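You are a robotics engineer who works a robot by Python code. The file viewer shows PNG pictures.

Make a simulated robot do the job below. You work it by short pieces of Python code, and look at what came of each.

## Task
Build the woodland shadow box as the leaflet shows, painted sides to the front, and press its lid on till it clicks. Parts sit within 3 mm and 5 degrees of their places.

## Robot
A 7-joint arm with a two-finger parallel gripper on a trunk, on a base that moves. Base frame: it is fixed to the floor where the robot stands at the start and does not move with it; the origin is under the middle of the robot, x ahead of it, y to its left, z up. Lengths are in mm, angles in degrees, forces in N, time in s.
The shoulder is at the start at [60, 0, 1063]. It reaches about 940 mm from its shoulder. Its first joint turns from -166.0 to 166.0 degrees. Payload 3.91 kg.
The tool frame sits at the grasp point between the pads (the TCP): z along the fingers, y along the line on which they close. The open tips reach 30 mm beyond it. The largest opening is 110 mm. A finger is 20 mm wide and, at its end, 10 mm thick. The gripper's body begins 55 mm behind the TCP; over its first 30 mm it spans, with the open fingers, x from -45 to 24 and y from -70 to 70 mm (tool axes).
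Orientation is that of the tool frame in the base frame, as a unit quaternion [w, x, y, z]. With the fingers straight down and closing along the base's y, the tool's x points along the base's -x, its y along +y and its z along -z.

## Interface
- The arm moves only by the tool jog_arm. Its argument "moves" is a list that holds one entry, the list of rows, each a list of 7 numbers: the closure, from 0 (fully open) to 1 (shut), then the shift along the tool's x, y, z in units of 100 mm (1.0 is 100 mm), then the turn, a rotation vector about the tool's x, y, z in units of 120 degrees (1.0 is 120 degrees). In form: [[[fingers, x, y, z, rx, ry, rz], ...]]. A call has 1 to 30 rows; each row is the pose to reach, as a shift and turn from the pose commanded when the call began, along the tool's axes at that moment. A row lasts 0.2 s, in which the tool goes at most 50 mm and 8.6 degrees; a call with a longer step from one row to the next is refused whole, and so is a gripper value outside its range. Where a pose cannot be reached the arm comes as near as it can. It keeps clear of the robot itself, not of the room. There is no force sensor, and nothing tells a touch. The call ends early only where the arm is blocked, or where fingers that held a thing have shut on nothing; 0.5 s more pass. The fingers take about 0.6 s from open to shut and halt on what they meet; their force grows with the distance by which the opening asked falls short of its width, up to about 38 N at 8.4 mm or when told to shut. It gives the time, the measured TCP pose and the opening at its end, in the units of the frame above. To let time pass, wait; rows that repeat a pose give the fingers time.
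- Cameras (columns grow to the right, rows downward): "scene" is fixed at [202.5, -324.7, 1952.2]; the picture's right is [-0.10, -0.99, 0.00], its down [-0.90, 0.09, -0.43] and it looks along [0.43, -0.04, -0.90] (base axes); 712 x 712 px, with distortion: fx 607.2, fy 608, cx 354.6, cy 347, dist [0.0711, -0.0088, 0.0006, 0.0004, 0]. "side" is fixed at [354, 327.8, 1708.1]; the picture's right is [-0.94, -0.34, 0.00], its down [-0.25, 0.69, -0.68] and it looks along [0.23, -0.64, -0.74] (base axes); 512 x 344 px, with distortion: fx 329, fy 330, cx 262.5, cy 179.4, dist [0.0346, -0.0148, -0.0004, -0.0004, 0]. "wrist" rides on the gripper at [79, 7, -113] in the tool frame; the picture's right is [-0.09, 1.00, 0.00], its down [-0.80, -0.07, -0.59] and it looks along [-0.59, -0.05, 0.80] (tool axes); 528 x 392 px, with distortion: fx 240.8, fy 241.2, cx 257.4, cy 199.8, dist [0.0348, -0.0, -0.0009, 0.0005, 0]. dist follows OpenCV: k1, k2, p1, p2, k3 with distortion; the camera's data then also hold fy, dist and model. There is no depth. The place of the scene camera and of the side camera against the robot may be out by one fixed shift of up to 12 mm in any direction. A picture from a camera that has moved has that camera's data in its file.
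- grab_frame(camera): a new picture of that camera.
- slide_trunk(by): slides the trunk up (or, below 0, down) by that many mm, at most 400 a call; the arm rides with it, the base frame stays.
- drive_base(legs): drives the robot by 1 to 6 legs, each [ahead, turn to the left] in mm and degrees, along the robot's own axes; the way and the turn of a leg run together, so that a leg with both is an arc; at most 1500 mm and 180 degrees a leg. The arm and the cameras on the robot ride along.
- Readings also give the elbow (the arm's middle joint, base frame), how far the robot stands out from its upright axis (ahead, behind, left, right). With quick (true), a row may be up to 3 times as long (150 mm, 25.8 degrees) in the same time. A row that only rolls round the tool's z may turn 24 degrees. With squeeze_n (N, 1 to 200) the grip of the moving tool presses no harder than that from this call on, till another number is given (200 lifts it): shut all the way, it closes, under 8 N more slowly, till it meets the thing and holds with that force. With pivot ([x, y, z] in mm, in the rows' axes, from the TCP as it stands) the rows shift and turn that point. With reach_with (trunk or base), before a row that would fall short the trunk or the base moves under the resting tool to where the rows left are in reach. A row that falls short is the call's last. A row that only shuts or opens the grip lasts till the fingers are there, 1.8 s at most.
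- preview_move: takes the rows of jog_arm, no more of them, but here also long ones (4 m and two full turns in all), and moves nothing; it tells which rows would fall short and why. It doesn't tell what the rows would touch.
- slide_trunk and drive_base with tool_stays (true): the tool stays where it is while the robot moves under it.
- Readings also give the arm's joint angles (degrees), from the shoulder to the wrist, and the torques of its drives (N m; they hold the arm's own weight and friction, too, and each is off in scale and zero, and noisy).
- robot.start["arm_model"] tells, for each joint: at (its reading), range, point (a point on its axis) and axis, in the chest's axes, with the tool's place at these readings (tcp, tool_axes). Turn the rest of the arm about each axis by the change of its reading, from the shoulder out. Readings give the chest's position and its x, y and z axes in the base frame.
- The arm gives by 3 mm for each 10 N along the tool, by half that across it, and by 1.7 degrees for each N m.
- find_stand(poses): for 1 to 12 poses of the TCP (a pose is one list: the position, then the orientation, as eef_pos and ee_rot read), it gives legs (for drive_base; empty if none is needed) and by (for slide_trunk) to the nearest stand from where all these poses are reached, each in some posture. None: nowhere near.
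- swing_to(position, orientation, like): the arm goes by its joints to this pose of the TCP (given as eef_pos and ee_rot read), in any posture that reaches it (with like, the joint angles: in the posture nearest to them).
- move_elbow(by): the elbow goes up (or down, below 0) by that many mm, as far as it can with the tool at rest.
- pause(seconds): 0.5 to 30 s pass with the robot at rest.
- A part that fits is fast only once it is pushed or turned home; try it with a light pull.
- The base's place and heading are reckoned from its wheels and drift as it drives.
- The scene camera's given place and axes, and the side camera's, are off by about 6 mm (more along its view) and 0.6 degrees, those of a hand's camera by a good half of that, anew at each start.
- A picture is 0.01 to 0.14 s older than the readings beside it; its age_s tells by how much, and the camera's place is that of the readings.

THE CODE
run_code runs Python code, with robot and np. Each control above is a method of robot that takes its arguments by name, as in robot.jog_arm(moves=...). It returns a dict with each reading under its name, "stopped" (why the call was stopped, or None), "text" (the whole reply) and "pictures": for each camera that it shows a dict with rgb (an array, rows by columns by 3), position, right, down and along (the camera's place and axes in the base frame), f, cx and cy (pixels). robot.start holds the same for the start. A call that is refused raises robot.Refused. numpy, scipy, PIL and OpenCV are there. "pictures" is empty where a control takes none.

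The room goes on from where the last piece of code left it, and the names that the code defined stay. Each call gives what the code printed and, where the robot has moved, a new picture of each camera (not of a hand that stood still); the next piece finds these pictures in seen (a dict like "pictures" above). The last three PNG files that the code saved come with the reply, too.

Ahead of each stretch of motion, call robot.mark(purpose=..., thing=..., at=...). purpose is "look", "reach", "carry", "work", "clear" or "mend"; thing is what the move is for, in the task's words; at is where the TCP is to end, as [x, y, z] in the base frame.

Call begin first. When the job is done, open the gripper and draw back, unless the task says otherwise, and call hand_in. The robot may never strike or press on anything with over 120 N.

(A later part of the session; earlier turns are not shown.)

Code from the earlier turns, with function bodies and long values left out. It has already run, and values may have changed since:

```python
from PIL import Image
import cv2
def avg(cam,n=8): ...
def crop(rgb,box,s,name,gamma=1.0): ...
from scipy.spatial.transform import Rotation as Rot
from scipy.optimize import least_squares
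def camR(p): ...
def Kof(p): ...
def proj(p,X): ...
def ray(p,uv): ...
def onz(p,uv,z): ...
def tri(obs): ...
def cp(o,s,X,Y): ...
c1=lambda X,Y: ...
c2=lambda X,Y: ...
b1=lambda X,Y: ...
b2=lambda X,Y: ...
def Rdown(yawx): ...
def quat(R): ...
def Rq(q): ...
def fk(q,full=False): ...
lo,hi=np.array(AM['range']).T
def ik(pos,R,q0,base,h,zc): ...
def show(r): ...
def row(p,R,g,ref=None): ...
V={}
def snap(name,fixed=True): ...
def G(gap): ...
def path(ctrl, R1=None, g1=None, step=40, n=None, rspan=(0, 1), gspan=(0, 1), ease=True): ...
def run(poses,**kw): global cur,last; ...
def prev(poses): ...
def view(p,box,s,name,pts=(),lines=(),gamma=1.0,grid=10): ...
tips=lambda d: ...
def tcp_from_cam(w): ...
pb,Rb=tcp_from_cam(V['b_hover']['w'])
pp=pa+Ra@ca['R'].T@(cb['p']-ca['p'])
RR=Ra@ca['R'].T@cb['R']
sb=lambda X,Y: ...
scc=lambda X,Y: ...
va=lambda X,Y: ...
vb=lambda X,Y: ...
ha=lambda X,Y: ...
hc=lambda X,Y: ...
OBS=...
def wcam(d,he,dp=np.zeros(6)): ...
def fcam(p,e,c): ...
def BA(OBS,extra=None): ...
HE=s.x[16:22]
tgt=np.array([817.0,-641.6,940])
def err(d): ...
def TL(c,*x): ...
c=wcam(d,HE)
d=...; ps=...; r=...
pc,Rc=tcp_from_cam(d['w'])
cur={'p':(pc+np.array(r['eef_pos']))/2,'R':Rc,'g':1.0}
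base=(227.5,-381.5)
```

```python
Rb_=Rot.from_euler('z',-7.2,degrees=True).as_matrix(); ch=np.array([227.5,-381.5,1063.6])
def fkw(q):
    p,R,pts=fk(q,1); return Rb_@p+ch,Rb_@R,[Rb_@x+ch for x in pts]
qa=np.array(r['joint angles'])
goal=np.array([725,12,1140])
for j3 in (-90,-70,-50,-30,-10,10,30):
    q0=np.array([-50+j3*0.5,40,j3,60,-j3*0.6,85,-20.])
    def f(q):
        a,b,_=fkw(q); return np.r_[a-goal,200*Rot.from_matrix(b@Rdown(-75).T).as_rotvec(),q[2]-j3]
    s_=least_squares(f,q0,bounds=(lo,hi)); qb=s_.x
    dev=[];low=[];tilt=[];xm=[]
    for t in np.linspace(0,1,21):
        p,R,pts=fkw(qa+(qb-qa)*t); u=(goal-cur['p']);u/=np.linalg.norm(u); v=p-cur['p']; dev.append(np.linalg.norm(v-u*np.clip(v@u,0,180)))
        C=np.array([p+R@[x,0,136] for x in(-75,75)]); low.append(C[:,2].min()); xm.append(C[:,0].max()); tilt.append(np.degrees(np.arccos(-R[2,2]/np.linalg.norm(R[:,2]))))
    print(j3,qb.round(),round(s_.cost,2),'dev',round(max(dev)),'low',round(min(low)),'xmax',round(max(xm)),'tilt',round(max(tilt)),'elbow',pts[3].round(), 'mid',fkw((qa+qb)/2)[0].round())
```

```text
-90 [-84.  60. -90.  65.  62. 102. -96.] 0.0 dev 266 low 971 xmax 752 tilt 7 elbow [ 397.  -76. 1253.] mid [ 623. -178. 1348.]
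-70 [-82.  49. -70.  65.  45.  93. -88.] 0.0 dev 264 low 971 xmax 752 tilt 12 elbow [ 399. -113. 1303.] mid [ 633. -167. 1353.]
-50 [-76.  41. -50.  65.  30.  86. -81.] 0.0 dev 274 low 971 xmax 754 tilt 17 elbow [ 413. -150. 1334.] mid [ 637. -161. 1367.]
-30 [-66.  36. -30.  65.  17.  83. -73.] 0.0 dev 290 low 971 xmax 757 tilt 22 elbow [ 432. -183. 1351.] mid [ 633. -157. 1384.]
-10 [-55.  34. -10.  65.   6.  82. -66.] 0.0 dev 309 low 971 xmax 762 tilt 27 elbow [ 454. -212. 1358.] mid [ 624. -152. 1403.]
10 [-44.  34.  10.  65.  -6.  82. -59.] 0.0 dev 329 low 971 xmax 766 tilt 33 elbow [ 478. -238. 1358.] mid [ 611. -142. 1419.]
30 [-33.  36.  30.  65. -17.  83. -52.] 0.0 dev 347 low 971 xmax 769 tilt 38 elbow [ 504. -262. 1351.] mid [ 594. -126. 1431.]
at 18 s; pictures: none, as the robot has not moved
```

```python
for h in (15,22,30,38):
    print('heading',h)
    for xy,yaw,z in (((725,17),15,1100),((655,-2),15,1100),((655,-2),15,945),((753,-243),0,845),((615,-540),-5,940),((802,-810),-5,940),((802,-810),-5,1000)):
        q,e=ik([*xy,z],Rdown(yaw-90),np.array([-135,-55,-105,85,-52,85,-50.]),base,h,1063.5); print('  ',xy,z,q.round(),round(e,1),fk(q,1)[2][3].round())
```

```text
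heading 15
   (725, 17) 1100 [-164.  -61.  -90.   78.  -61.   93.  -27.] 13.5 [389. -55. 186.]
   (655, -2) 1100 [-162.  -46. -100.   89.  -46.   83.  -25.] 0.0 [337. -49. 259.]
   (655, -2) 945 [-164.  -58. -108.  100.  -60.   70.  -16.] 0.0 [386. -56. 191.]
   (753, -243) 845 [-134.  -64. -115.  109.  -70.   59.  -23.] 0.0 [ 328. -225.  154.]
   (615, -540) 940 [-75. -55. -95. 129. -64.  65. -54.] 0.0 [  13. -313.  214.]
   (802, -810) 940 [-101.  -72. -114.   54.  -61.   83. -101.] 0.0 [ 163. -352.  106.]
   (802, -810) 1000 [-102.  -68. -112.   49.  -59.   89. -103.] 0.0 [ 169. -343.  128.]
heading 22
   (725, 17) 1100 [-161.  -52. -105.   74.  -50.   88.  -34.] 0.0 [361. -65. 226.]
   (655, -2) 1100 [-154.  -46. -101.   90.  -45.   82.  -26.] 0.0 [324. -87. 262.]
   (655, -2) 945 [-156.  -57. -109.  101.  -58.   68.  -17.] 0.0 [372. -97. 198.]
   (753, -243) 845 [-127.  -63. -116.  109.  -69.   58.  -24.] 0.0 [ 296. -255.  159.]
   (615, -540) 940 [-67. -55. -96. 128. -64.  65. -55.] 0.0 [ -25. -303.  216.]
   (802, -810) 940 [ -95.  -72. -115.   51.  -61.   84. -103.] 0.0 [ 125. -362.  102.]
   (802, -810) 1000 [ -96.  -69. -113.   46.  -59.   90. -105.] 0.0 [ 134. -353.  124.]
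heading 30
   (725, 17) 1100 [-152.  -52. -105.   75.  -49.   88.  -34.] 0.0 [ 345. -110.  229.]
   (655, -2) 1100 [-145.  -45. -101.   91.  -45.   82.  -27.] 0.0 [ 305. -127.  264.]
   (655, -2) 945 [-147.  -56. -110.  102.  -58.   67.  -19.] 0.0 [ 350. -143.  203.]
   (753, -243) 845 [-119.  -62. -118.  109.  -68.   57.  -26.] 0.0 [ 255. -284.  165.]
   (615, -540) 940 [-60. -54. -97. 127. -63.  64. -57.] 0.0 [ -64. -287.  220.]
   (802, -810) 940 [ -88.  -73. -115.   47.  -60.   84. -105.] 0.0 [  84. -369.   97.]
   (802, -810) 1000 [ -90.  -70. -114.   42.  -59.   91. -107.] 0.0 [  96. -361.  118.]
heading 38
   (725, 17) 1100 [-143.  -51. -106.   75.  -49.   88.  -35.] 0.0 [ 324. -152.  231.]
   (655, -2) 1100 [-136.  -44. -101.   91.  -44.   82.  -28.] 0.0 [ 281. -162.  266.]
   (655, -2) 945 [-139.  -55. -110.  102.  -57.   67.  -20.] 0.0 [ 323. -184.  207.]
   (753, -243) 845 [-111.  -61. -119.  108.  -66.   56.  -28.] 0.0 [ 213. -305.  170.]
   (615, -540) 940 [-52. -53. -99. 126. -62.  63. -59.] 0.0 [ -99. -265.  224.]
   (802, -810) 940 [ -82.  -74. -116.   42.  -60.   85. -107.] 0.0 [  44. -371.   90.]
   (802, -810) 1000 [ -84.  -71. -115.   36.  -59.   92. -110.] 0.0 [  59. -365.  111.]
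at 18 s; pictures: none, as the robot has not moved
```

```python
robot.mark(purpose='carry',thing='blue night-sky card',at=[725,17,950])
r=robot.drive_base(legs=[[0,38]],tool_stays=True); last=r; print(r['text'])
d=snap('b_way2'); print(tcp_from_cam(d['w']))
view(d['w'],(130,0,400,220),5,'a.png')
```

```text
t: 23.8
eef_pos: [745.2, -168.4, 1107.5]
ee_rot: [0.001, 0.759, -0.651, 0.001]
finger_gap: 2.9
joint angles: [-120.4, -52.2, -89.1, 93.0, -52.3, 89.0, -35.4]
joint torques: [-0.97, 15.23, 5.79, -6.08, 0.27, 0.02, 0.01]
elbow: [559.3, -470.1, 1296.6]
trunk travel left (down, up): [-508.0, 102.0]
robot x, y, heading: [229.0, -381.8, 29.9]
stands out: [614.0, 250.0, 258.0, 325.0]
chest position: [228.8, -381.5, 1062.8]
chest axes: [[0.8661, 0.4998, -0.0001], [-0.4998, 0.8661, 0.0], [0.0001, 0.0001, 1.0]]
(array([ 744.41, -169.  , 1107.02]), array([[ 0.15, -0.99, -0.  ],
       [-0.99, -0.15, -0.01],
       [ 0.01,  0.  , -1.  ]]))
at 24 s; pictures: scene, wrist, side, a.png
```

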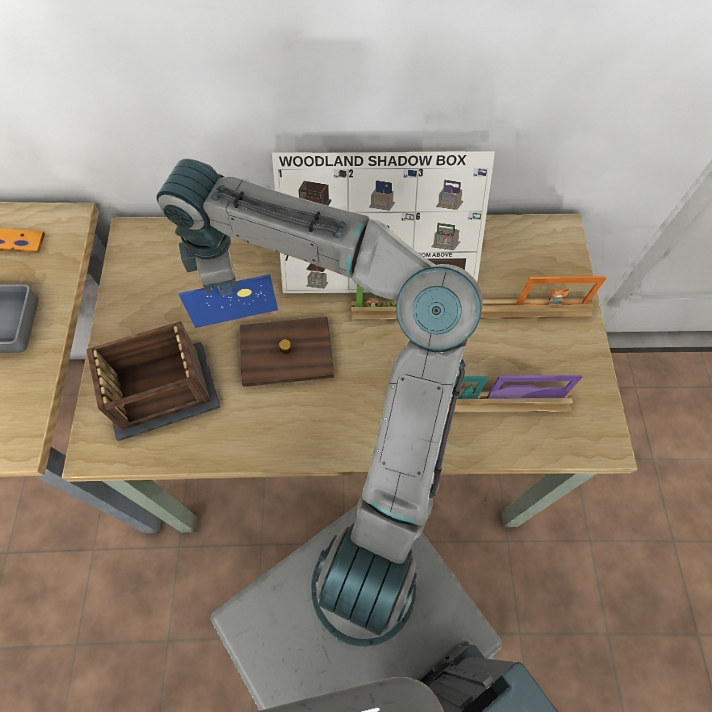

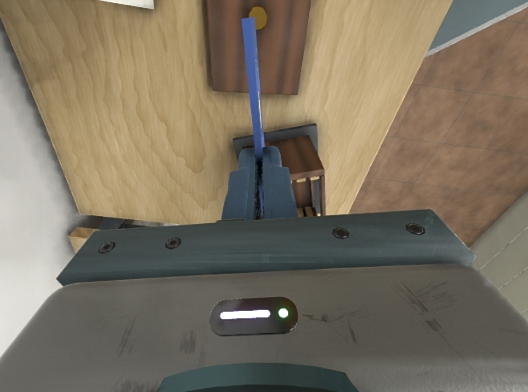

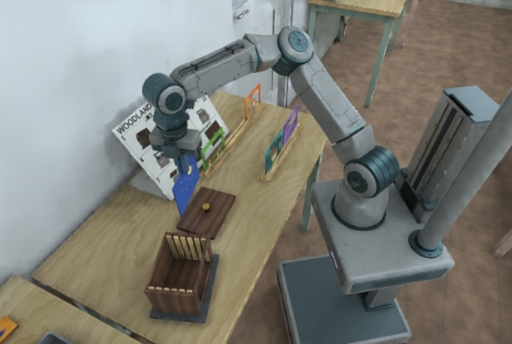

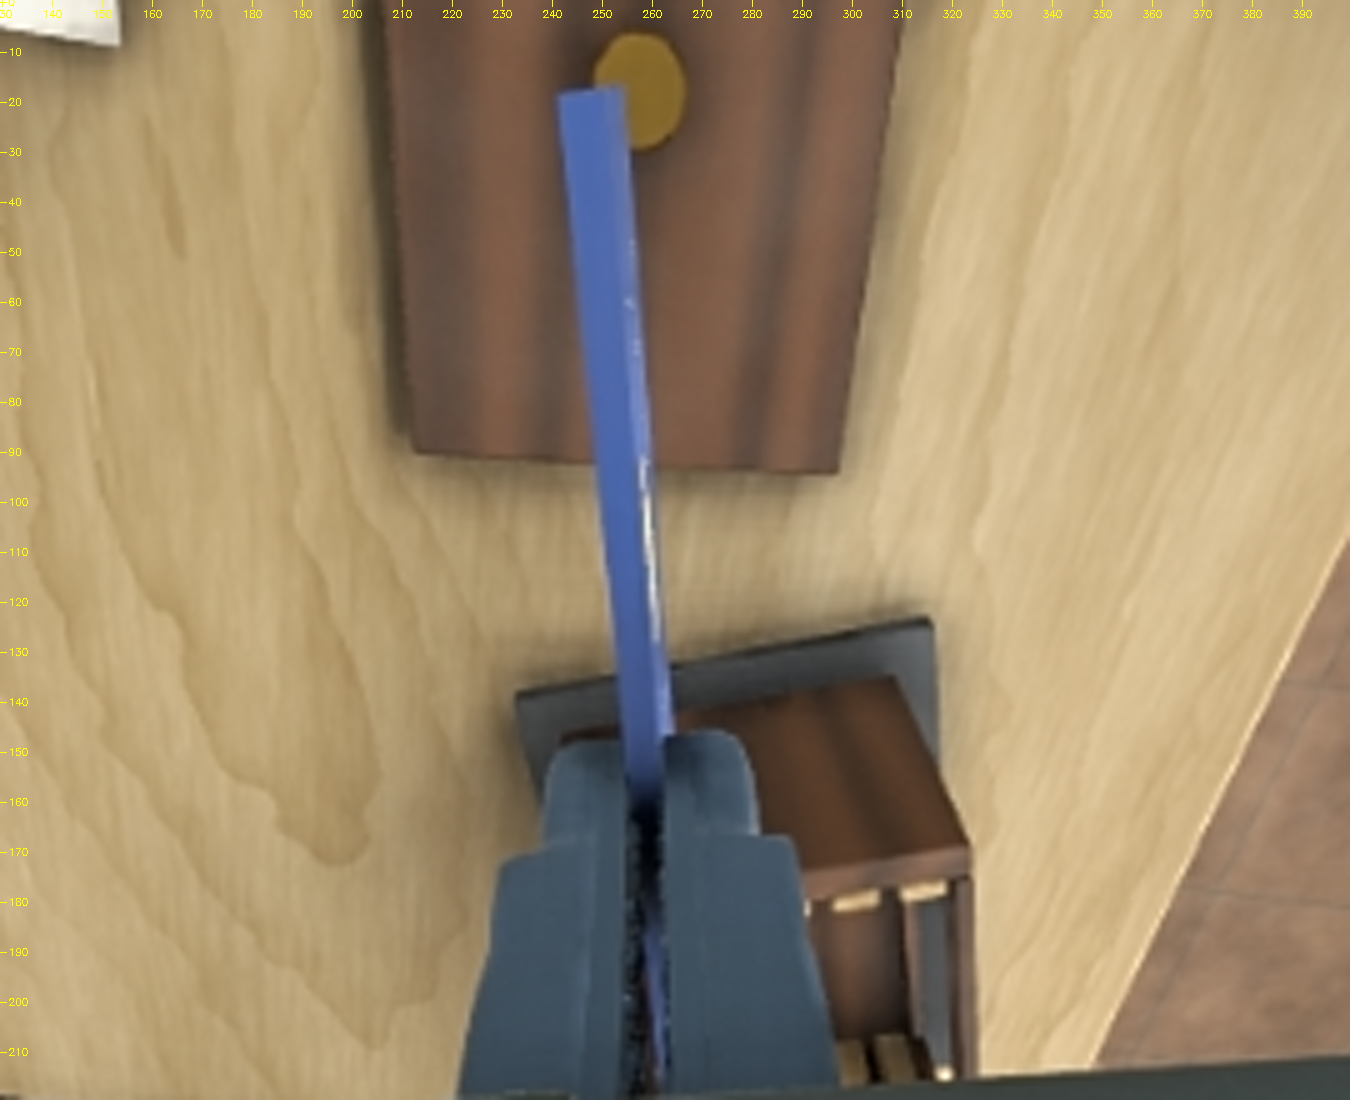

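```python
wa=lambda X,Y:cp((130,0),5,X,Y)
OBS+=[('lidBL','b_way',wa(402,416),.5),('lidFL','b_way',wa(832,448),.5),('boxFR','b_way',wa(958,820),.5),('baseFR','b_way',wa(925,602),.7),('baseBR','b_way',wa(502,674),.7),
('lidBL','b_way2',wa(414,453),.5),('lidFL','b_way2',wa(839,475),.5),('boxFR','b_way2',wa(971,845),.5),('baseFR','b_way2',wa(934,624),.7),('baseBR','b_way2',wa(515,699),.7),('knob','b_way2',wa(640,91),.5),('baseBR','SC',c1(566,165),.7),
('leaf','b_way2',wa(120,46),1),('leaf','SC',np.array([283,292.5]),1),('leaf','SD',c2(286,182),1)]
s,cams,X=BA(OBS); HE=s.x[16:22]
print(s.cost,len(s.fun)-len(s.x)); print('sc',s.x[:6],'sd',s.x[6:12],'common',s.x[12:16],'he',s.x[16:22],'fing',s.x[22:25],s.x[25:49].reshape(-1,6))
for k,v in X.items():
    if k[:3] in('box','lid','kno','bas'): print(k,v)
def fx(d,k): o=dict(cams['SC' if k=='sc' else 'SD']); o['rgb']=d[k]['rgb']; return o
def cardlines(c,H=112,x0=0):
    Q=[TL(c,x0+75,2,16),TL(c,x0-75,2,16),TL(c,x0-75,2,16+H),TL(c,x0+75,2,16+H)]; return [(Q[i],Q[(i+1)%4]) for i in range(4)]
c=cams['b_way2']
view(fx(d,'sc'),(165,260,295,340),9,'a.png',lines=cardlines(c))
view(fx(d,'sd'),(150,140,220,230),9,'b.png',lines=cardlines(c))
```

```text
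15.068523791463795 82
sc [ 2.74 -1.03 -3.2  -0.29  0.16  0.15] sd [-2.18  0.74  0.38 -0.06  0.36 -0.38] common [ 1.56 -0.94 -4.06  0.15] he [-3.78 -1.25 -2.67  0.2  -0.15  0.22] fing [-0.49  0.95  0.12] [[-0.04 -0.06  0.05  0.01  0.01 -0.04]
 [-0.4  -0.01  0.07  0.    0.06  0.03]
 [ 0.48  0.06  0.01  0.01 -0.08 -0.02]
 [-0.01  0.01 -0.1  -0.03  0.02  0.04]]
baseBR [786.78 -71.66 812.74]
baseFL [594.75  83.5  809.92]
baseFR [ 642.97 -107.42  810.51]
boxBL [728.21 104.   936.06]
boxBR [771.57 -60.46 935.08]
boxFL [608.31  71.74 940.2 ]
boxFR [652.9  -89.22 934.35]
knob [ 752.3  -244.24  837.64]
lidBL [ 817.86 -151.58  813.33]
lidBR [ 818.55 -334.88  816.15]
lidFL [ 683.53 -153.35  813.81]
lidFR [ 687.56 -337.62  810.66]
at 24 s; pictures: a.png, b.png
```

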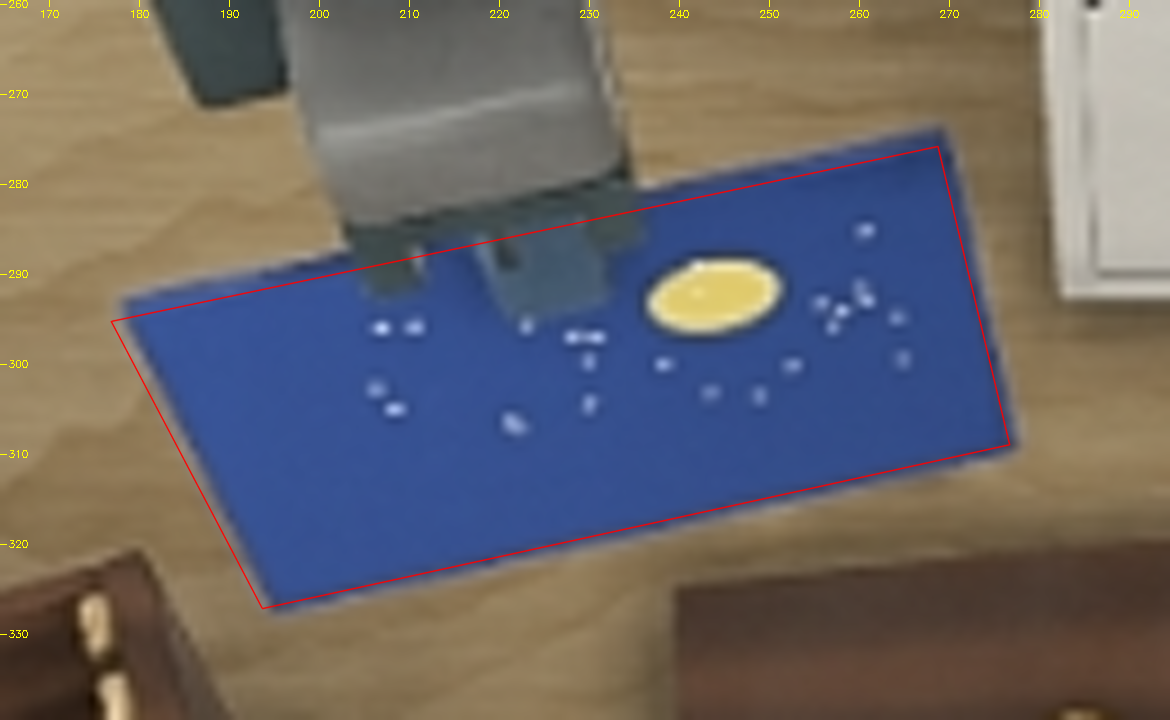

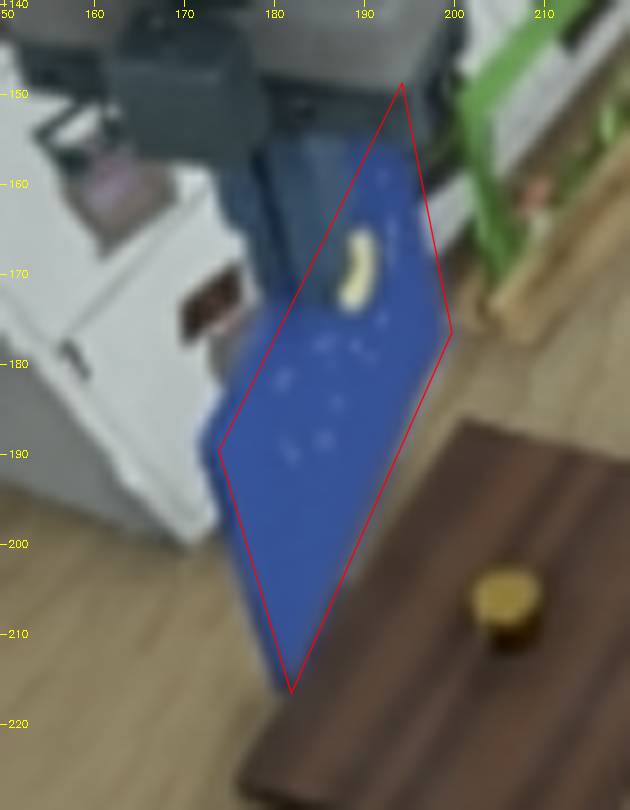

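```python
pc,Rc=tcp_from_cam(d['w'])
cur={'p':(pc+np.array(r['eef_pos']))/2,'R':Rot.from_matrix([Rc,Rq(r['ee_rot'])]).mean().as_matrix(),'g':1.0}
ps=path([(728,0,1107),(725,16,1083)],Rdown(-75)); prev(ps)
r=run(ps); d=snap('b_over'); err(d)
view(d['w'],(170,0,420,215),5,'a.png',gamma=0.8)
view(fx(d,'sc'),(75,290,225,445),7,'b.png',gamma=0.8)
view(fx(d,'sd'),(125,205,235,330),8,'c.png',gamma=0.8)
```

```text
every row is in reach
t 25.7 stopped None pos [725.3, 15.0, 1083.8] meas-cmd [ 0.3 -1.   0.8] [-0.34  0.12 -0.21] gap 2.9 
  q [-150.5, -56.5, -99.1, 76.4, -55.5, 90.2, -30.7] tq [-0.38, 18.45, 6.12, -5.0, 0.22, -0.04, -0.05] chest [228.7, -381.6, 1062.8]
cam-tcp [ 726.07   14.18 1083.92] -cmd [ 1.07 -1.82  0.92] [-0.2   0.04 -0.25]
at 26 s; pictures: scene, wrist, side, a.png, b.png, c.png
```

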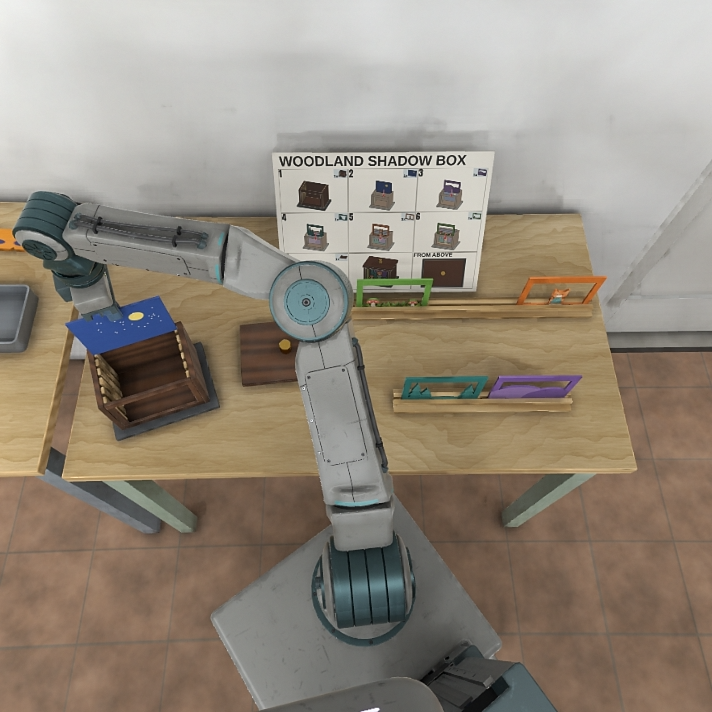

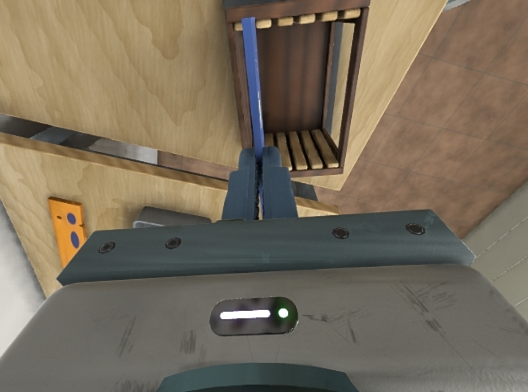

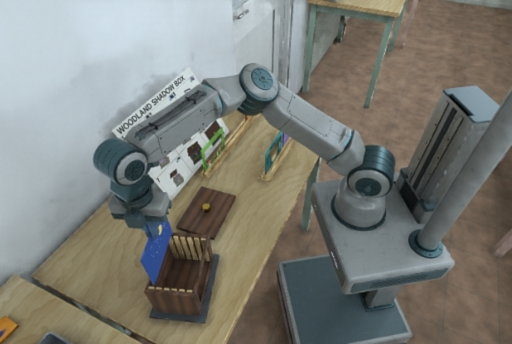

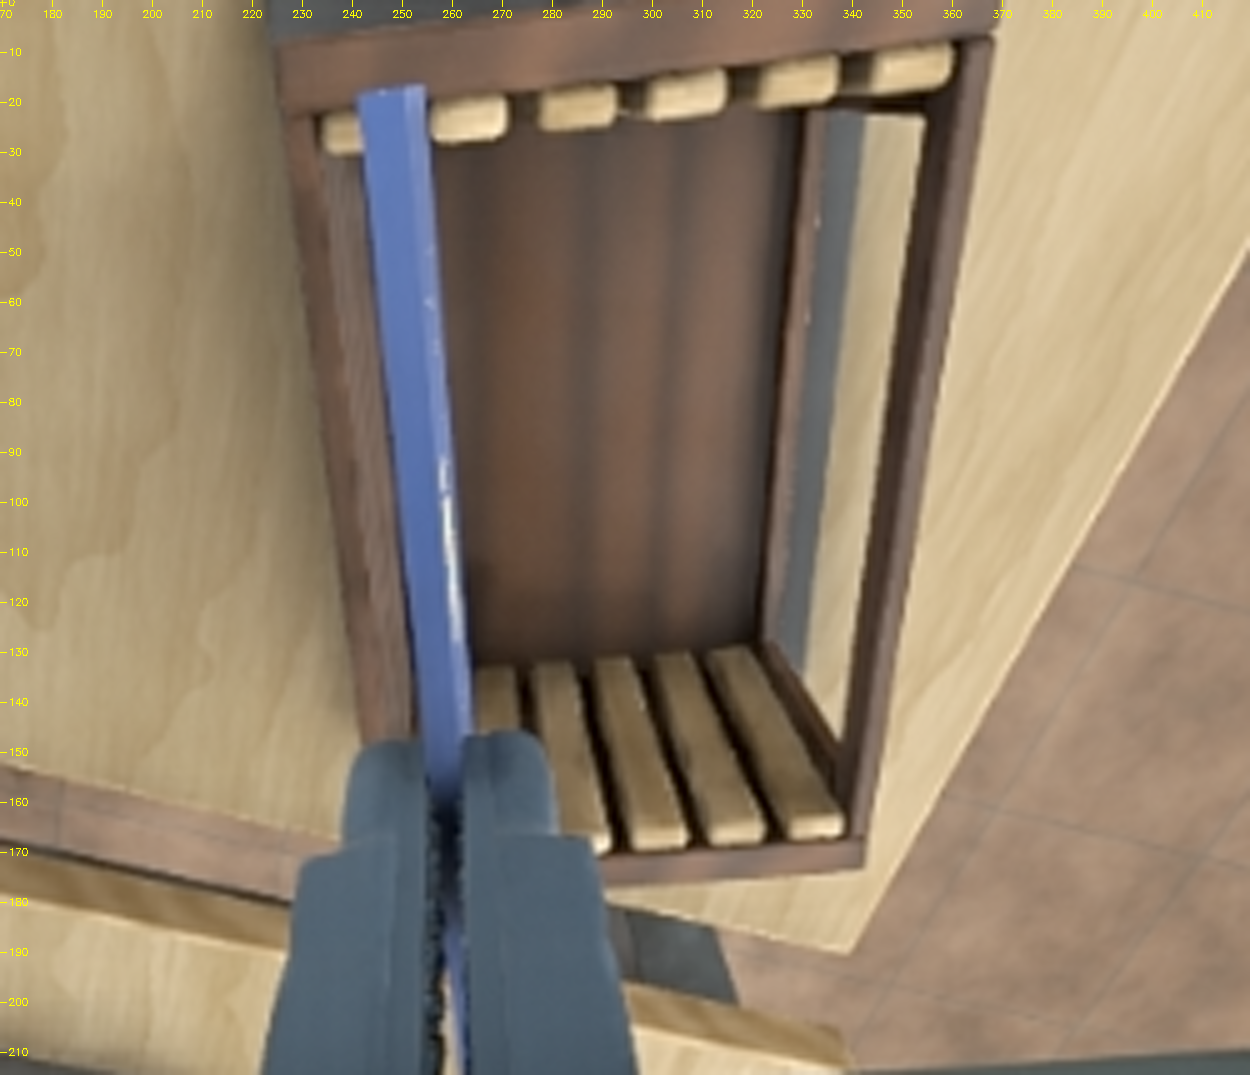

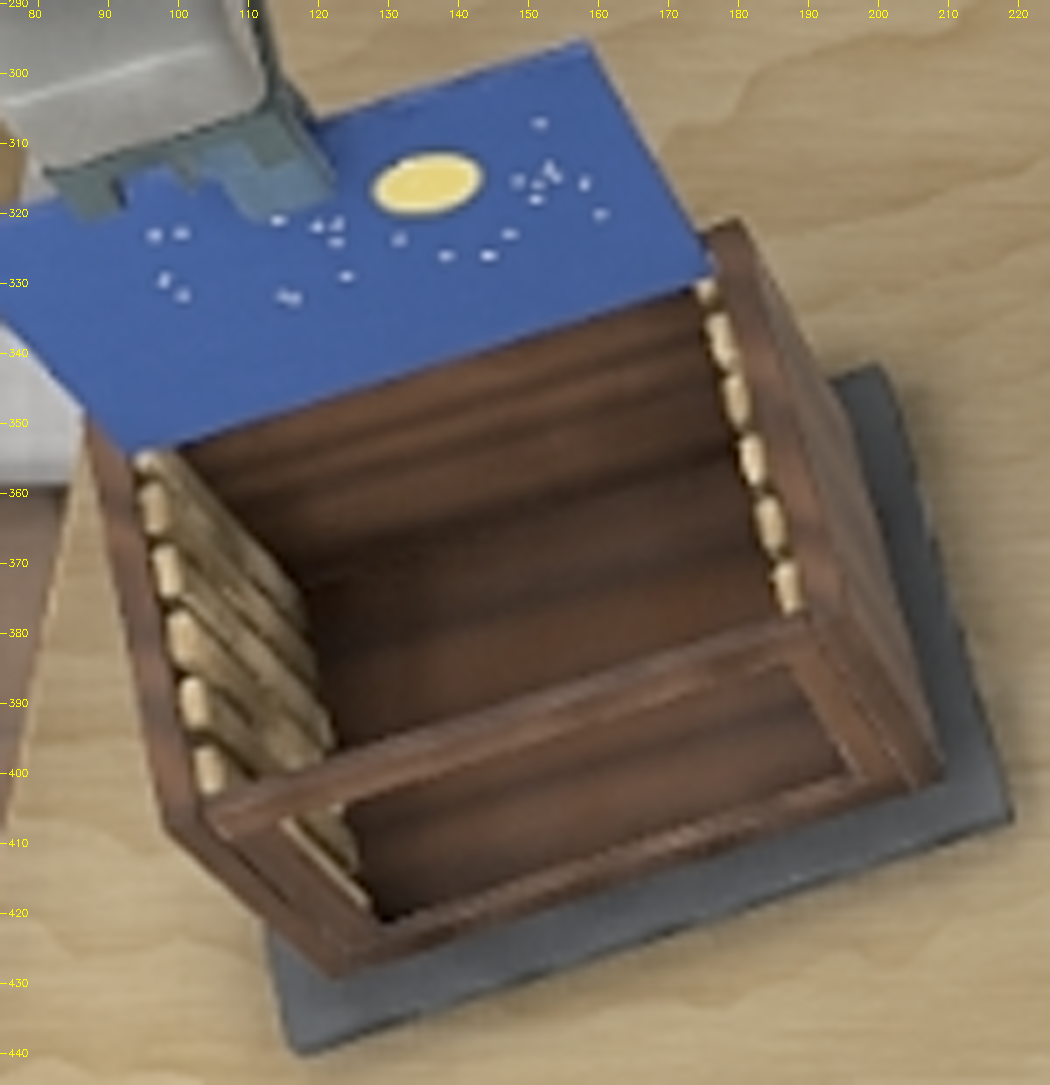

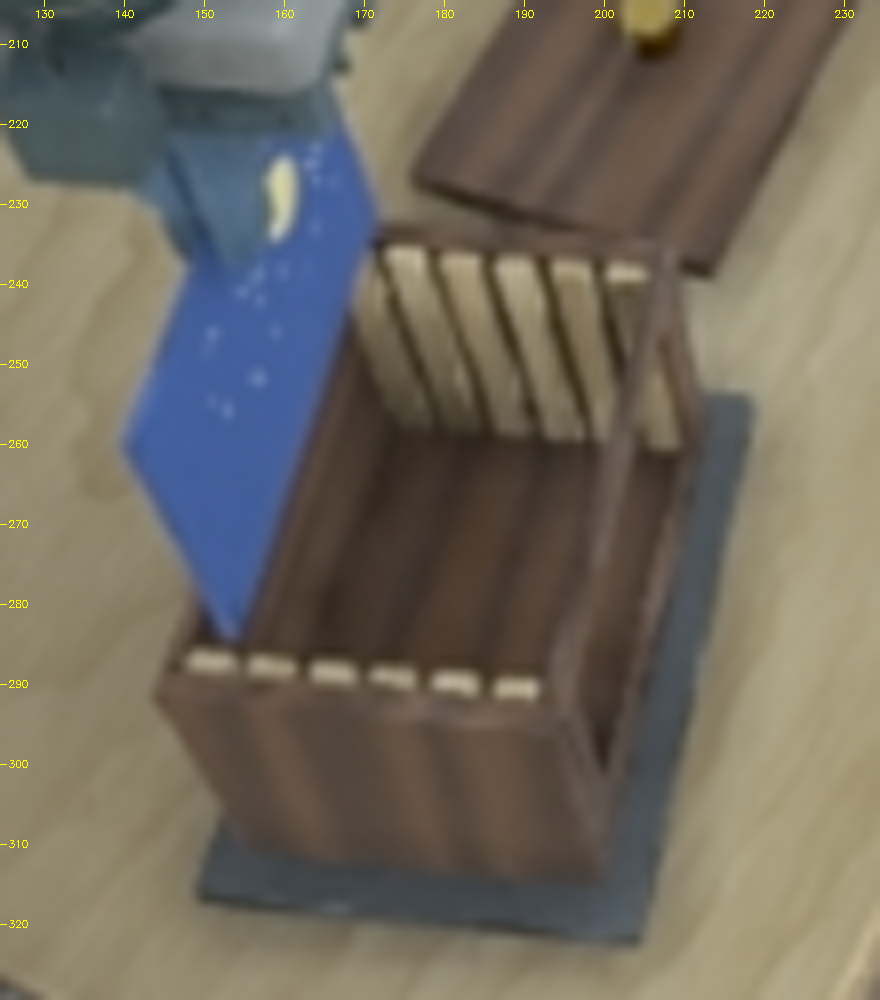

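```python
oa=lambda X,Y:cp((170,0),5,X,Y); ob=lambda X,Y:cp((75,290),7,X,Y); oc=lambda X,Y:cp((125,205),8,X,Y)
OBS=[o for o in OBS if not(o[0]=='boxFL' and o[1]=='SD')]
for i,(a,b,c_) in {1:((470,119),(722,338),(405,256)),2:((577,107),(736,398),(460,261)),3:((685,95),(751,459),(515,265)),4:((797,82),(769,522),(571,269)),5:((911,67),(787,587),(627,273))}.items():
    OBS+=[(f'ribR{i}','b_over',oa(*a),.4),(f'ribR{i}','SC',ob(*b),.4),(f'ribR{i}','SD',oc(*c_),.5)]
for i,(a,b,c_) in {3:((659,839),(183,635),(393,678)),4:((736,833),(195,702),(454,683)),5:((813,826),(208,768),(516,688))}.items():
    OBS+=[(f'ribL{i}','b_over',oa(*a),.4),(f'ribL{i}','SC',ob(*b),.5),(f'ribL{i}','SD',oc(*c_),.4)]
OBS+=[('boxBR','b_over',oa(272,42),.6),('boxFL','b_over',oa(864,866),.5),('ribR5','b_way',wa(912,868),.4),('ribR4','b_way',wa(842,877),.4),('ribR5','b_way2',wa(924,891),.4),('ribR4','b_way2',wa(856,901),.4),
('tcL','b_over',oa(850,955),.7),('tcL','SC',np.array([63.5,476]),1.2)]
def ex(X):
    z=lambda pre:np.array([v[2] for k,v in X.items() if k.startswith(pre)])
    zc=np.array([X[c+e][2] for c in 'bptog' for e in 'LR'])
    return np.concatenate([(a-a.mean())/.3 for a in (z('rib'),z('box'),z('lid'),z('base'),z('tc'),zc)])
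s,cams,X=BA(OBS,ex); HE=s.x[16:22]
print(s.cost,len(s.fun)-len(s.x)); print('sc',s.x[:6],'sd',s.x[6:12],'common',s.x[12:16],'he',s.x[16:22],'fing',s.x[22:25],list(cams),s.x[25:55].reshape(-1,6))
for k,v in X.items(): print(k,v)
c=cams['b_over']
for k,v in X.items():
    if k[:3] in('rib','box'): print('tool',k,c['tR'].T@(v-c['tp']))
def rect(c,o,ax,ay,xr,yr,s,gamma=0.8,grid=10):
    xs=np.arange(xr[0],xr[1],1/s); ys=np.arange(yr[0],yr[1],1/s); A,B=np.meshgrid(xs,ys)
    uv=proj(c,(o+A[...,None]*ax+B[...,None]*ay).reshape(-1,3)).reshape(*A.shape,2).astype(np.float32)
    a=cv2.remap(np.asarray(c['rgb']).astype(np.float32),uv[...,0],uv[...,1],cv2.INTER_CUBIC)
    if not grid: return a,xs,ys
    a=np.ascontiguousarray((255*(np.clip(a,0,255)/255)**gamma).astype(np.uint8))
    for u in range(-(-xr[0]//grid)*grid,xr[1],grid):
        Xp=int((u-xr[0])*s); cv2.putText(a,str(u),(Xp-10,12),0,0.33,(255,255,0),1)
        for v in range(-(-yr[0]//grid)*grid,yr[1],grid): cv2.circle(a,(Xp,int((v-yr[0])*s)),1,(255,0,0),-1)
    for v in range(-(-yr[0]//grid)*grid,yr[1],grid): cv2.putText(a,str(v),(2,int((v-yr[0])*s)+3),0,0.33,(255,255,0),1)
    return a
zt=np.mean([X['ribR3'][2],X['boxBR'][2]])
o=c['tp']+c['tR'][:,2]*(c['tp'][2]-zt)
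a=rect(c,o,Rdown(-75)[:,1],-Rdown(-75)[:,0],(-40,110),(-95,95),6); Image.fromarray(a).save('a.png')
```

```text
22.206426157184588 148
sc [ 4.82 -0.77 -2.42 -0.26  0.26  0.03] sd [-4.36  0.05 -0.32 -0.03  0.24 -0.37] common [ 0.93 -2.34 -4.16  0.34] he [-4.09 -1.31 -2.44  0.21 -0.09  0.15] fing [-0.52  0.86  0.11] ['SC', 'SD', 'b_hover', 'b_over', 'b_way', 'b_way2', 'v0'] [[-0.08 -0.03  0.07  0.01  0.01 -0.03]
 [ 0.37  0.08 -0.06 -0.   -0.04  0.02]
 [-0.78 -0.07  0.06 -0.    0.09  0.05]
 [ 0.27  0.09  0.07  0.01 -0.04 -0.02]
 [ 0.04 -0.06 -0.11 -0.05  0.02  0.01]]
bL [ 825.44 -567.06  922.99]
bR [ 812.5  -716.29  923.02]
baseBR [786.61 -70.84 810.19]
baseFL [593.29  83.35 810.18]
baseFR [ 642.34 -107.53  810.17]
boxBL [727.46 104.23 934.61]
boxBR [770.3  -60.65 934.61]
boxFL [610.4   74.15 934.6 ]
boxFR [652.48 -89.5  934.55]
gL [ 839.08 -398.51  923.02]
gR [ 826.2  -548.21  923.01]
knob [ 752.02 -244.23  836.74]
leaf [ 892.24 -243.97  804.06]
lidBL [ 817.45 -151.49  812.76]
lidBR [ 819.55 -334.18  812.84]
lidFL [ 683.   -153.34  812.78]
lidFR [ 686.17 -338.19  812.7 ]
oL [ 811.68 -735.85  923.02]
oR [ 798.72 -884.87  923.02]
pL [ 609.38 -634.84  922.97]
pR [ 596.32 -784.2   923.04]
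ribL3 [663.24  74.98 935.12]
ribL4 [644.97  70.31 935.11]
ribL5 [626.93  65.45 935.09]
ribR1 [735.2  -56.37 935.1 ]
ribR2 [717.12 -60.96 935.13]
ribR3 [699.07 -65.51 935.14]
ribR4 [680.6  -70.28 935.1 ]
ribR5 [662.19 -75.03 935.17]
rk [ 598.04 -448.79  804.39]
tL [ 622.88 -465.77  923.07]
tR [ 610.99 -616.15  923.02]
tc [ 446.96 -889.48  802.18]
tcL [536.01 179.44 802.2 ]
tip1 [ 620.58 -490.45  897.47]
tip2 [ 618.98 -510.31  871.62]
tip3 [ 611.26 -591.29  889.57]
tool boxBL [-87.24 -24.05 148.93]
tool boxBR [ 83.1  -23.44 149.52]
tool boxFL [-88.01  96.8  149.05]
tool boxFR [ 80.96  97.85 149.68]
tool ribL3 [-75.34  45.5  148.53]
tool ribL4 [-75.48  64.36 148.55]
tool ribL5 [-75.38  83.04 148.58]
tool ribR1 [ 70.02   9.41 149.01]
tool ribR2 [ 69.85  28.06 149.  ]
tool ribR3 [ 69.64  46.68 149.  ]
tool ribR4 [ 69.55  65.75 149.06]
tool ribR5 [ 69.44  84.76 149.01]
at 26 s; pictures: a.png
```

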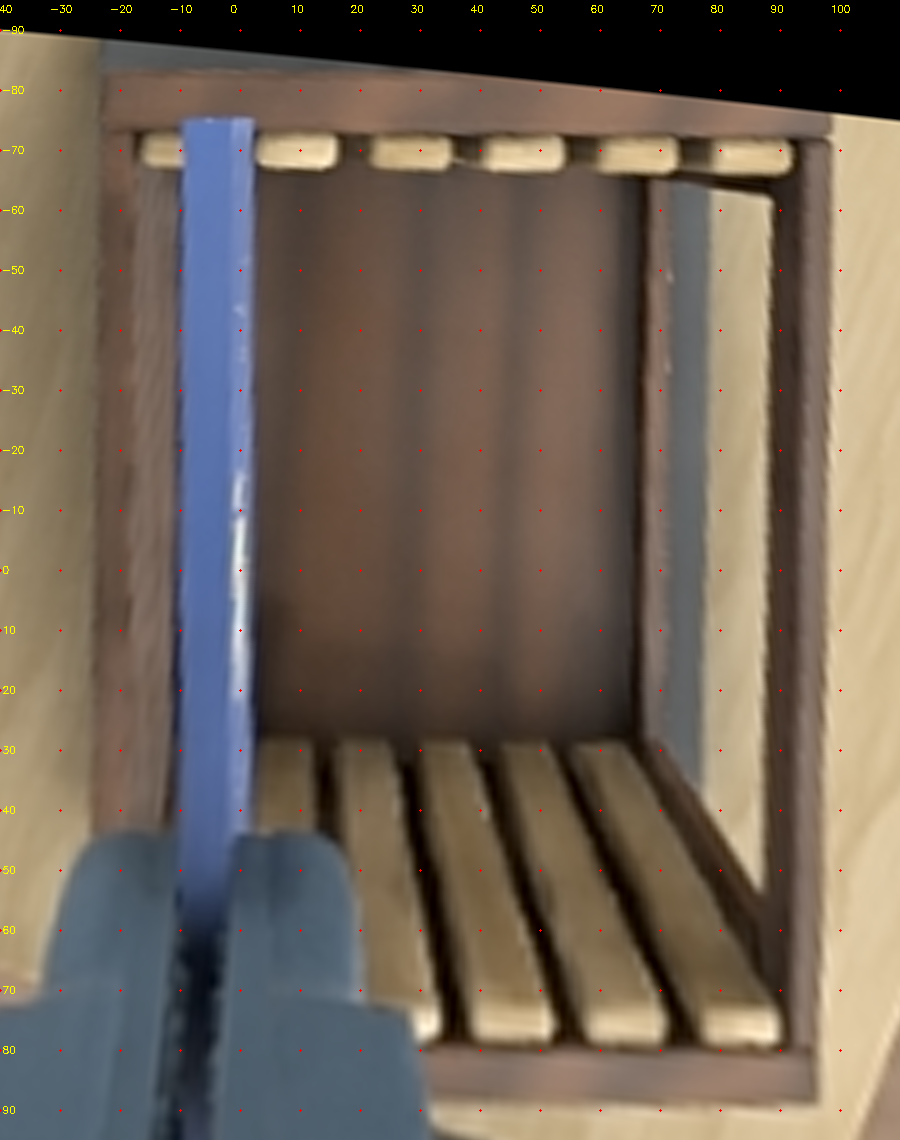

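```python
from scipy.ndimage import map_coordinates,gaussian_filter1d
def find_edge(c,A,B,rng=1.6,n=None):
    a,b=proj(c,[A,B]); L=np.linalg.norm(b-a); n=n or int(np.clip(L/10,1,8)); out=[]
    img=np.asarray(c['rgb'],float); nn=np.array([-(b-a)[1],(b-a)[0]])/L; ts=np.arange(-rng-1.5,rng+1.51,.1)
    for i in range(n):
        u=np.linspace(i/n,(i+1)/n,12); uv=proj(c,A+u[:,None]*(B-A)); Q=uv[:,None,:]+ts[None,:,None]*nn
        if Q.min()<0 or Q[...,0].max()>img.shape[1]-1 or Q[...,1].max()>img.shape[0]-1: continue
        pr=cv2.remap(img.astype(np.float32),Q[...,0].astype(np.float32),Q[...,1].astype(np.float32),cv2.INTER_CUBIC).mean(0)
        g=np.linalg.norm(gaussian_filter1d(pr,4,axis=0,order=1),axis=1)*10; m=np.abs(ts)<=rng; j=np.argmax(g*m)
        if abs(ts[j])>rng-.15 or g[j]<8: continue
        t=ts[j]+.1*.5*(g[j-1]-g[j+1])/(g[j-1]-2*g[j]+g[j+1]); um=(i+.5)/n
        out.append((um,proj(c,A+um*(B-A))[0]+t*nn,nn,g[j]))
    return out
def movecam(c,e,about):
    Rm=Rot.from_rotvec(e[3:],degrees=True).as_matrix(); C=camR(c)@Rm.T; o=dict(c)
    o.update(position=Rm@(c['position']-about)+about+e[:3],right=C[0],down=C[1],along=C[2])
    if 'tp' in c: o.update(tp=Rm@(c['tp']-about)+about+e[:3],tR=Rm@c['tR'])
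    return o
def edgefit(model,pri,iters=(2.0,1.4,1.2),verbose=True):
    names=list(pri); x0=np.array([pri[k][0] for k in names],float); sg=np.array([pri[k][1] for k in names],float); x=x0.copy()
    for rng in iters:
        M=[(i,*e) for i,(c,A,B) in enumerate(model(dict(zip(names,x)))) for e in find_edge(c,A,B,rng)]
        I=np.array([m[0] for m in M]); Um=np.array([m[1] for m in M]); UV=np.array([m[2] for m in M]); N=np.array([m[3] for m in M])
        def f(x):
            E=model(dict(zip(names,x))); A=np.array([e[1] for e in E])[I]; B=np.array([e[2] for e in E])[I]; Xs=A+Um[:,None]*(B-A)
            ids=np.array([id(e[0]) for e in E])[I]; res=np.zeros(len(I))
            for c in {id(e[0]):e[0] for e in E}.values():
                m=ids==id(c)
                if m.any(): res[m]=((proj(c,Xs[m])-UV[m])*N[m]).sum(1)
            return np.r_[res/.2,(x-x0)/sg]
        so=least_squares(f,x,loss='soft_l1',x_scale=sg); x=so.x
    cov=np.linalg.inv(so.jac.T@so.jac)
    if verbose: print('edges',len(M),'rms px',np.sqrt(np.mean((so.fun[:len(M)]*.2)**2)).round(2))
    return dict(zip(names,x)),dict(zip(names,np.sqrt(np.diag(cov))))
def boxT(q): 
    R=Rdown(q['yaw']); o=np.array([q['cx'],q['cy'],q['zt']]); return lambda *v:o+R@np.array(v,float)
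def box_edges(q,kind,nearribs=range(1,6),farribs=range(3,6)):
    T=boxT(q); Wo,Wi,Do,Wr,pt,rw,Hb=[q[k] for k in('Wo','Wi','Do','Wr','pt','rw','Hb')]; E=[]; yc=lambda i:(i-2.5)*pt+q['ry']
    def rib(sx,i,inner=True):
        for sy in(-1,1): E.append((T(sx*(Wr+1.7),yc(i)+sy*rw,0),T(sx*(Wi-1.7),yc(i)+sy*rw,0)))
        E.append((T(sx*Wi,yc(i)-4,0),T(sx*Wi,yc(i)+4,0)))
        if inner: E.append((T(sx*Wr,yc(i)-4,0),T(sx*Wr,yc(i)+4,0)))
    if kind=='w':
        E+=[(T(-35,-Do,0),T(70,-Do,0)),(T(-80,Do,0),T(68,Do,0)),(T(Wo,-55,0),T(Wo,-25,0)),(T(-Wo,0,0),T(-Wo,56,0))]
        for i in nearribs: rib(1,i)
        for i in farribs:
            rib(-1,i,False)
            E.append((T(-Wr,yc(i)+q['rw2'],15),T(-Wr,yc(i)+q['rw2'],100))); E.append((T(-Wr,yc(i)-q['rw2'],15),T(-Wr,yc(i)-q['rw2'],100)))
    if kind=='sc':
        E+=[(T(-75,-Do,0),T(78,-Do,0)),(T(-Wo,-40,0),T(-Wo,55,0)),(T(-Wo,Do,8),T(-Wo,Do,65)),(T(Wo,-Do,8),T(Wo,-Do,70)),(T(-75,Do,Hb),T(75,Do,Hb)),(T(Wo,-50,Hb),T(Wo,50,Hb))]
        for i in range(6): rib(1,i); rib(-1,i,False)
    if kind=='sd':
        E+=[(T(-75,-Do,0),T(75,-Do,0)),(T(Wo,-55,0),T(Wo,-20,0)),(T(-Wo,-Do,8),T(-Wo,-Do,70)),(T(-Wo,-50,Hb),T(-Wo,50,Hb)),(T(Wo,Do,30),T(Wo,Do,75)),(T(-75,Do,Hb),T(75,Do,Hb))]
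        for i in range(6):
            for sy in(-1,1): E.append((T(-(Wr+1.7),yc(i)+sy*rw,0),T(-(Wi-1.7),yc(i)+sy*rw,0)))
    return E
bc=(X['boxBL']+X['boxBR']+X['boxFL']+X['boxFR'])/4
d=V['b_over']
def six(q,p): return np.array([q[p+str(i)] for i in range(6)])
def cardT(q,c):
    R=c['tR']@Rot.from_rotvec([q['krx'],q['kry'],q['krz']],degrees=True).as_matrix(); o=TL(c,q['kx'],q['ky'],q['kz']); return lambda *v:o+R@np.array(v,float)
def model1(q):
    cw=movecam(cams['b_over'],six(q,'w'),bc); c1_=movecam(cams['SC'],six(q,'s'),bc); c2_=movecam(cams['SD'],six(q,'d'),bc)
    E=[(cw,*e) for e in box_edges(q,'w')]+[(c1_,*e) for e in box_edges(q,'sc')]+[(c2_,*e) for e in box_edges(q,'sd')]
    K=cardT(q,cw); H,t,w=q['H'],q['t'],q['kw']; c3=dict(c1_,rgb=d['sc']['rgb']); c4=dict(c2_,rgb=d['sd']['rgb'])
    E+=[(cw,K(72,-t,0),K(22,-t,0)),(cw,K(w,-1.2,0),K(w,1.2,0)),(cw,K(60,t,H),K(-30,t,H)),(cw,K(72,t,0),K(50,t,0))]
    E+=[(c3,K(-60,t,H),K(65,t,H)),(c3,K(w,-t,8),K(w,-t,H-10)),(c3,K(-w,t,8),K(-w,t,H-8)),(c3,K(10,-t,0),K(70,-t,0))]
    E+=[(c4,K(-65,t,H),K(40,t,H)),(c4,K(-w,-t,10),K(-w,-t,H-10)),(c4,K(-70,-t,0),K(-25,-t,0)),(c4,K(w,t,60),K(w,t,H-10))]
    return E
pri=dict(cx=(bc[0],1),cy=(bc[1],1),zt=(934.8,.7),yaw=(-75.6,.5),Wo=(85,1),Wi=(76,1),Do=(60.7,1),Wr=(69.6,1),pt=(18.85,.2),rw=(6.7,.5),rw2=(6.7,.5),Hb=(124,4),ry=(0,.5),
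  kx=(0,1),ky=(0,.3),kz=(16,.7),krx=(0,.5),kry=(0,.5),krz=(0,.5),H=(114,3),t=(2,.3),kw=(75,.3))
for p,a,b in(('w',.7,.25),('s',1,.15),('d',1,.15)):
    for i in range(6): pri[p+str(i)]=(0,a if i<3 else b)
q1,sd1=edgefit(model1,pri)
print({k:(round(v,2),round(sd1[k],2)) for k,v in q1.items()})
cw=movecam(cams['b_over'],six(q1,'w'),bc); K=cardT(q1,cw); inb=lambda q,P_:Rdown(q['yaw']).T@(P_-boxT(q)(0,0,0))
for v in ((q1['kw'],0,0),(-q1['kw'],0,0),(q1['kw'],0,q1['H']),(-q1['kw'],0,q1['H'])): print(inb(q1,K(*v)))
print('slot0 y',-2*q1['pt']+q1['ry'])
E=model1(q1)
view(E[0][0],(215,0,380,185),6,'a.png',lines=[e[1:] for e in E if e[0] is E[0][0]],gamma=.8)
view(E[-5][0],(60,290,225,445),7,'b.png',lines=[e[1:] for e in E if e[0]['f']>600],gamma=.8)
view(E[-1][0],(125,205,235,330),8,'c.png',lines=[e[1:] for e in E if 300<e[0]['f']<400],gamma=.8)
```

```text
edges 198 rms px 0.21
{'cx': (np.float64(690.26), np.float64(0.49)), 'cy': (np.float64(7.25), np.float64(0.52)), 'zt': (np.float64(935.03), np.float64(0.57)), 'yaw': (np.float64(-75.66), np.float64(0.14)), 'Wo': (np.float64(85.34), np.float64(0.17)), 'Wi': (np.float64(75.23), np.float64(0.13)), 'Do': (np.float64(61.12), np.float64(0.11)), 'Wr': (np.float64(70.31), np.float64(0.14)), 'pt': (np.float64(18.89), np.float64(0.04)), 'rw': (np.float64(6.56), np.float64(0.05)), 'rw2': (np.float64(7.17), np.float64(0.14)), 'Hb': (np.float64(120.06), np.float64(0.72)), 'ry': (np.float64(0.24), np.float64(0.08)), 'kx': (np.float64(-0.03), np.float64(0.16)), 'ky': (np.float64(-0.17), np.float64(0.1)), 'kz': (np.float64(16.26), np.float64(0.59)), 'krx': (np.float64(-0.01), np.float64(0.06)), 'kry': (np.float64(0.17), np.float64(0.18)), 'krz': (np.float64(0.06), np.float64(0.1)), 'H': (np.float64(114.96), np.float64(0.64)), 't': (np.float64(2.01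), np.float64(0.03)), 'kw': (np.float64(75.05), np.float64(0.15)), 'w0': (np.float64(0.1), np.float64(0.51)), 'w1': (np.float64(-0.42), np.float64(0.51)), 'w2': (np.float64(-0.22), np.float64(0.52)), 'w3': (np.float64(0.13), np.float64(0.11)), 'w4': (np.float64(0.32), np.float64(0.15)), 'w5': (np.float64(0.1), np.float64(0.14)), 's0': (np.float64(0.28), np.float64(0.66)), 's1': (np.float64(0.3), np.float64(0.6)), 's2': (np.float64(-0.86), np.float64(1.04)), 's3': (np.float64(-0.04), np.float64(0.1)), 's4': (np.float64(0.16), np.float64(0.13)), 's5': (np.float64(0.09), np.float64(0.14)), 'd0': (np.float64(-0.69), np.float64(0.67)), 'd1': (np.float64(0.26), np.float64(0.67)), 'd2': (np.float64(0.81), np.float64(1.09)), 'd3': (np.float64(0.06), np.float64(0.14)), 'd4': (np.float64(0.14), np.float64(0.17)), 'd5': (np.float64(-0.14), np.float64(0.17))}
[  78.08  -38.2  -132.38]
[ -72.02  -36.97 -131.96]
[ 78.41 -37.53 -17.42]
[-71.68 -36.3  -16.99]
slot0 y -37.53157290721041
at 26 s; pictures: a.png, b.png, c.png
```

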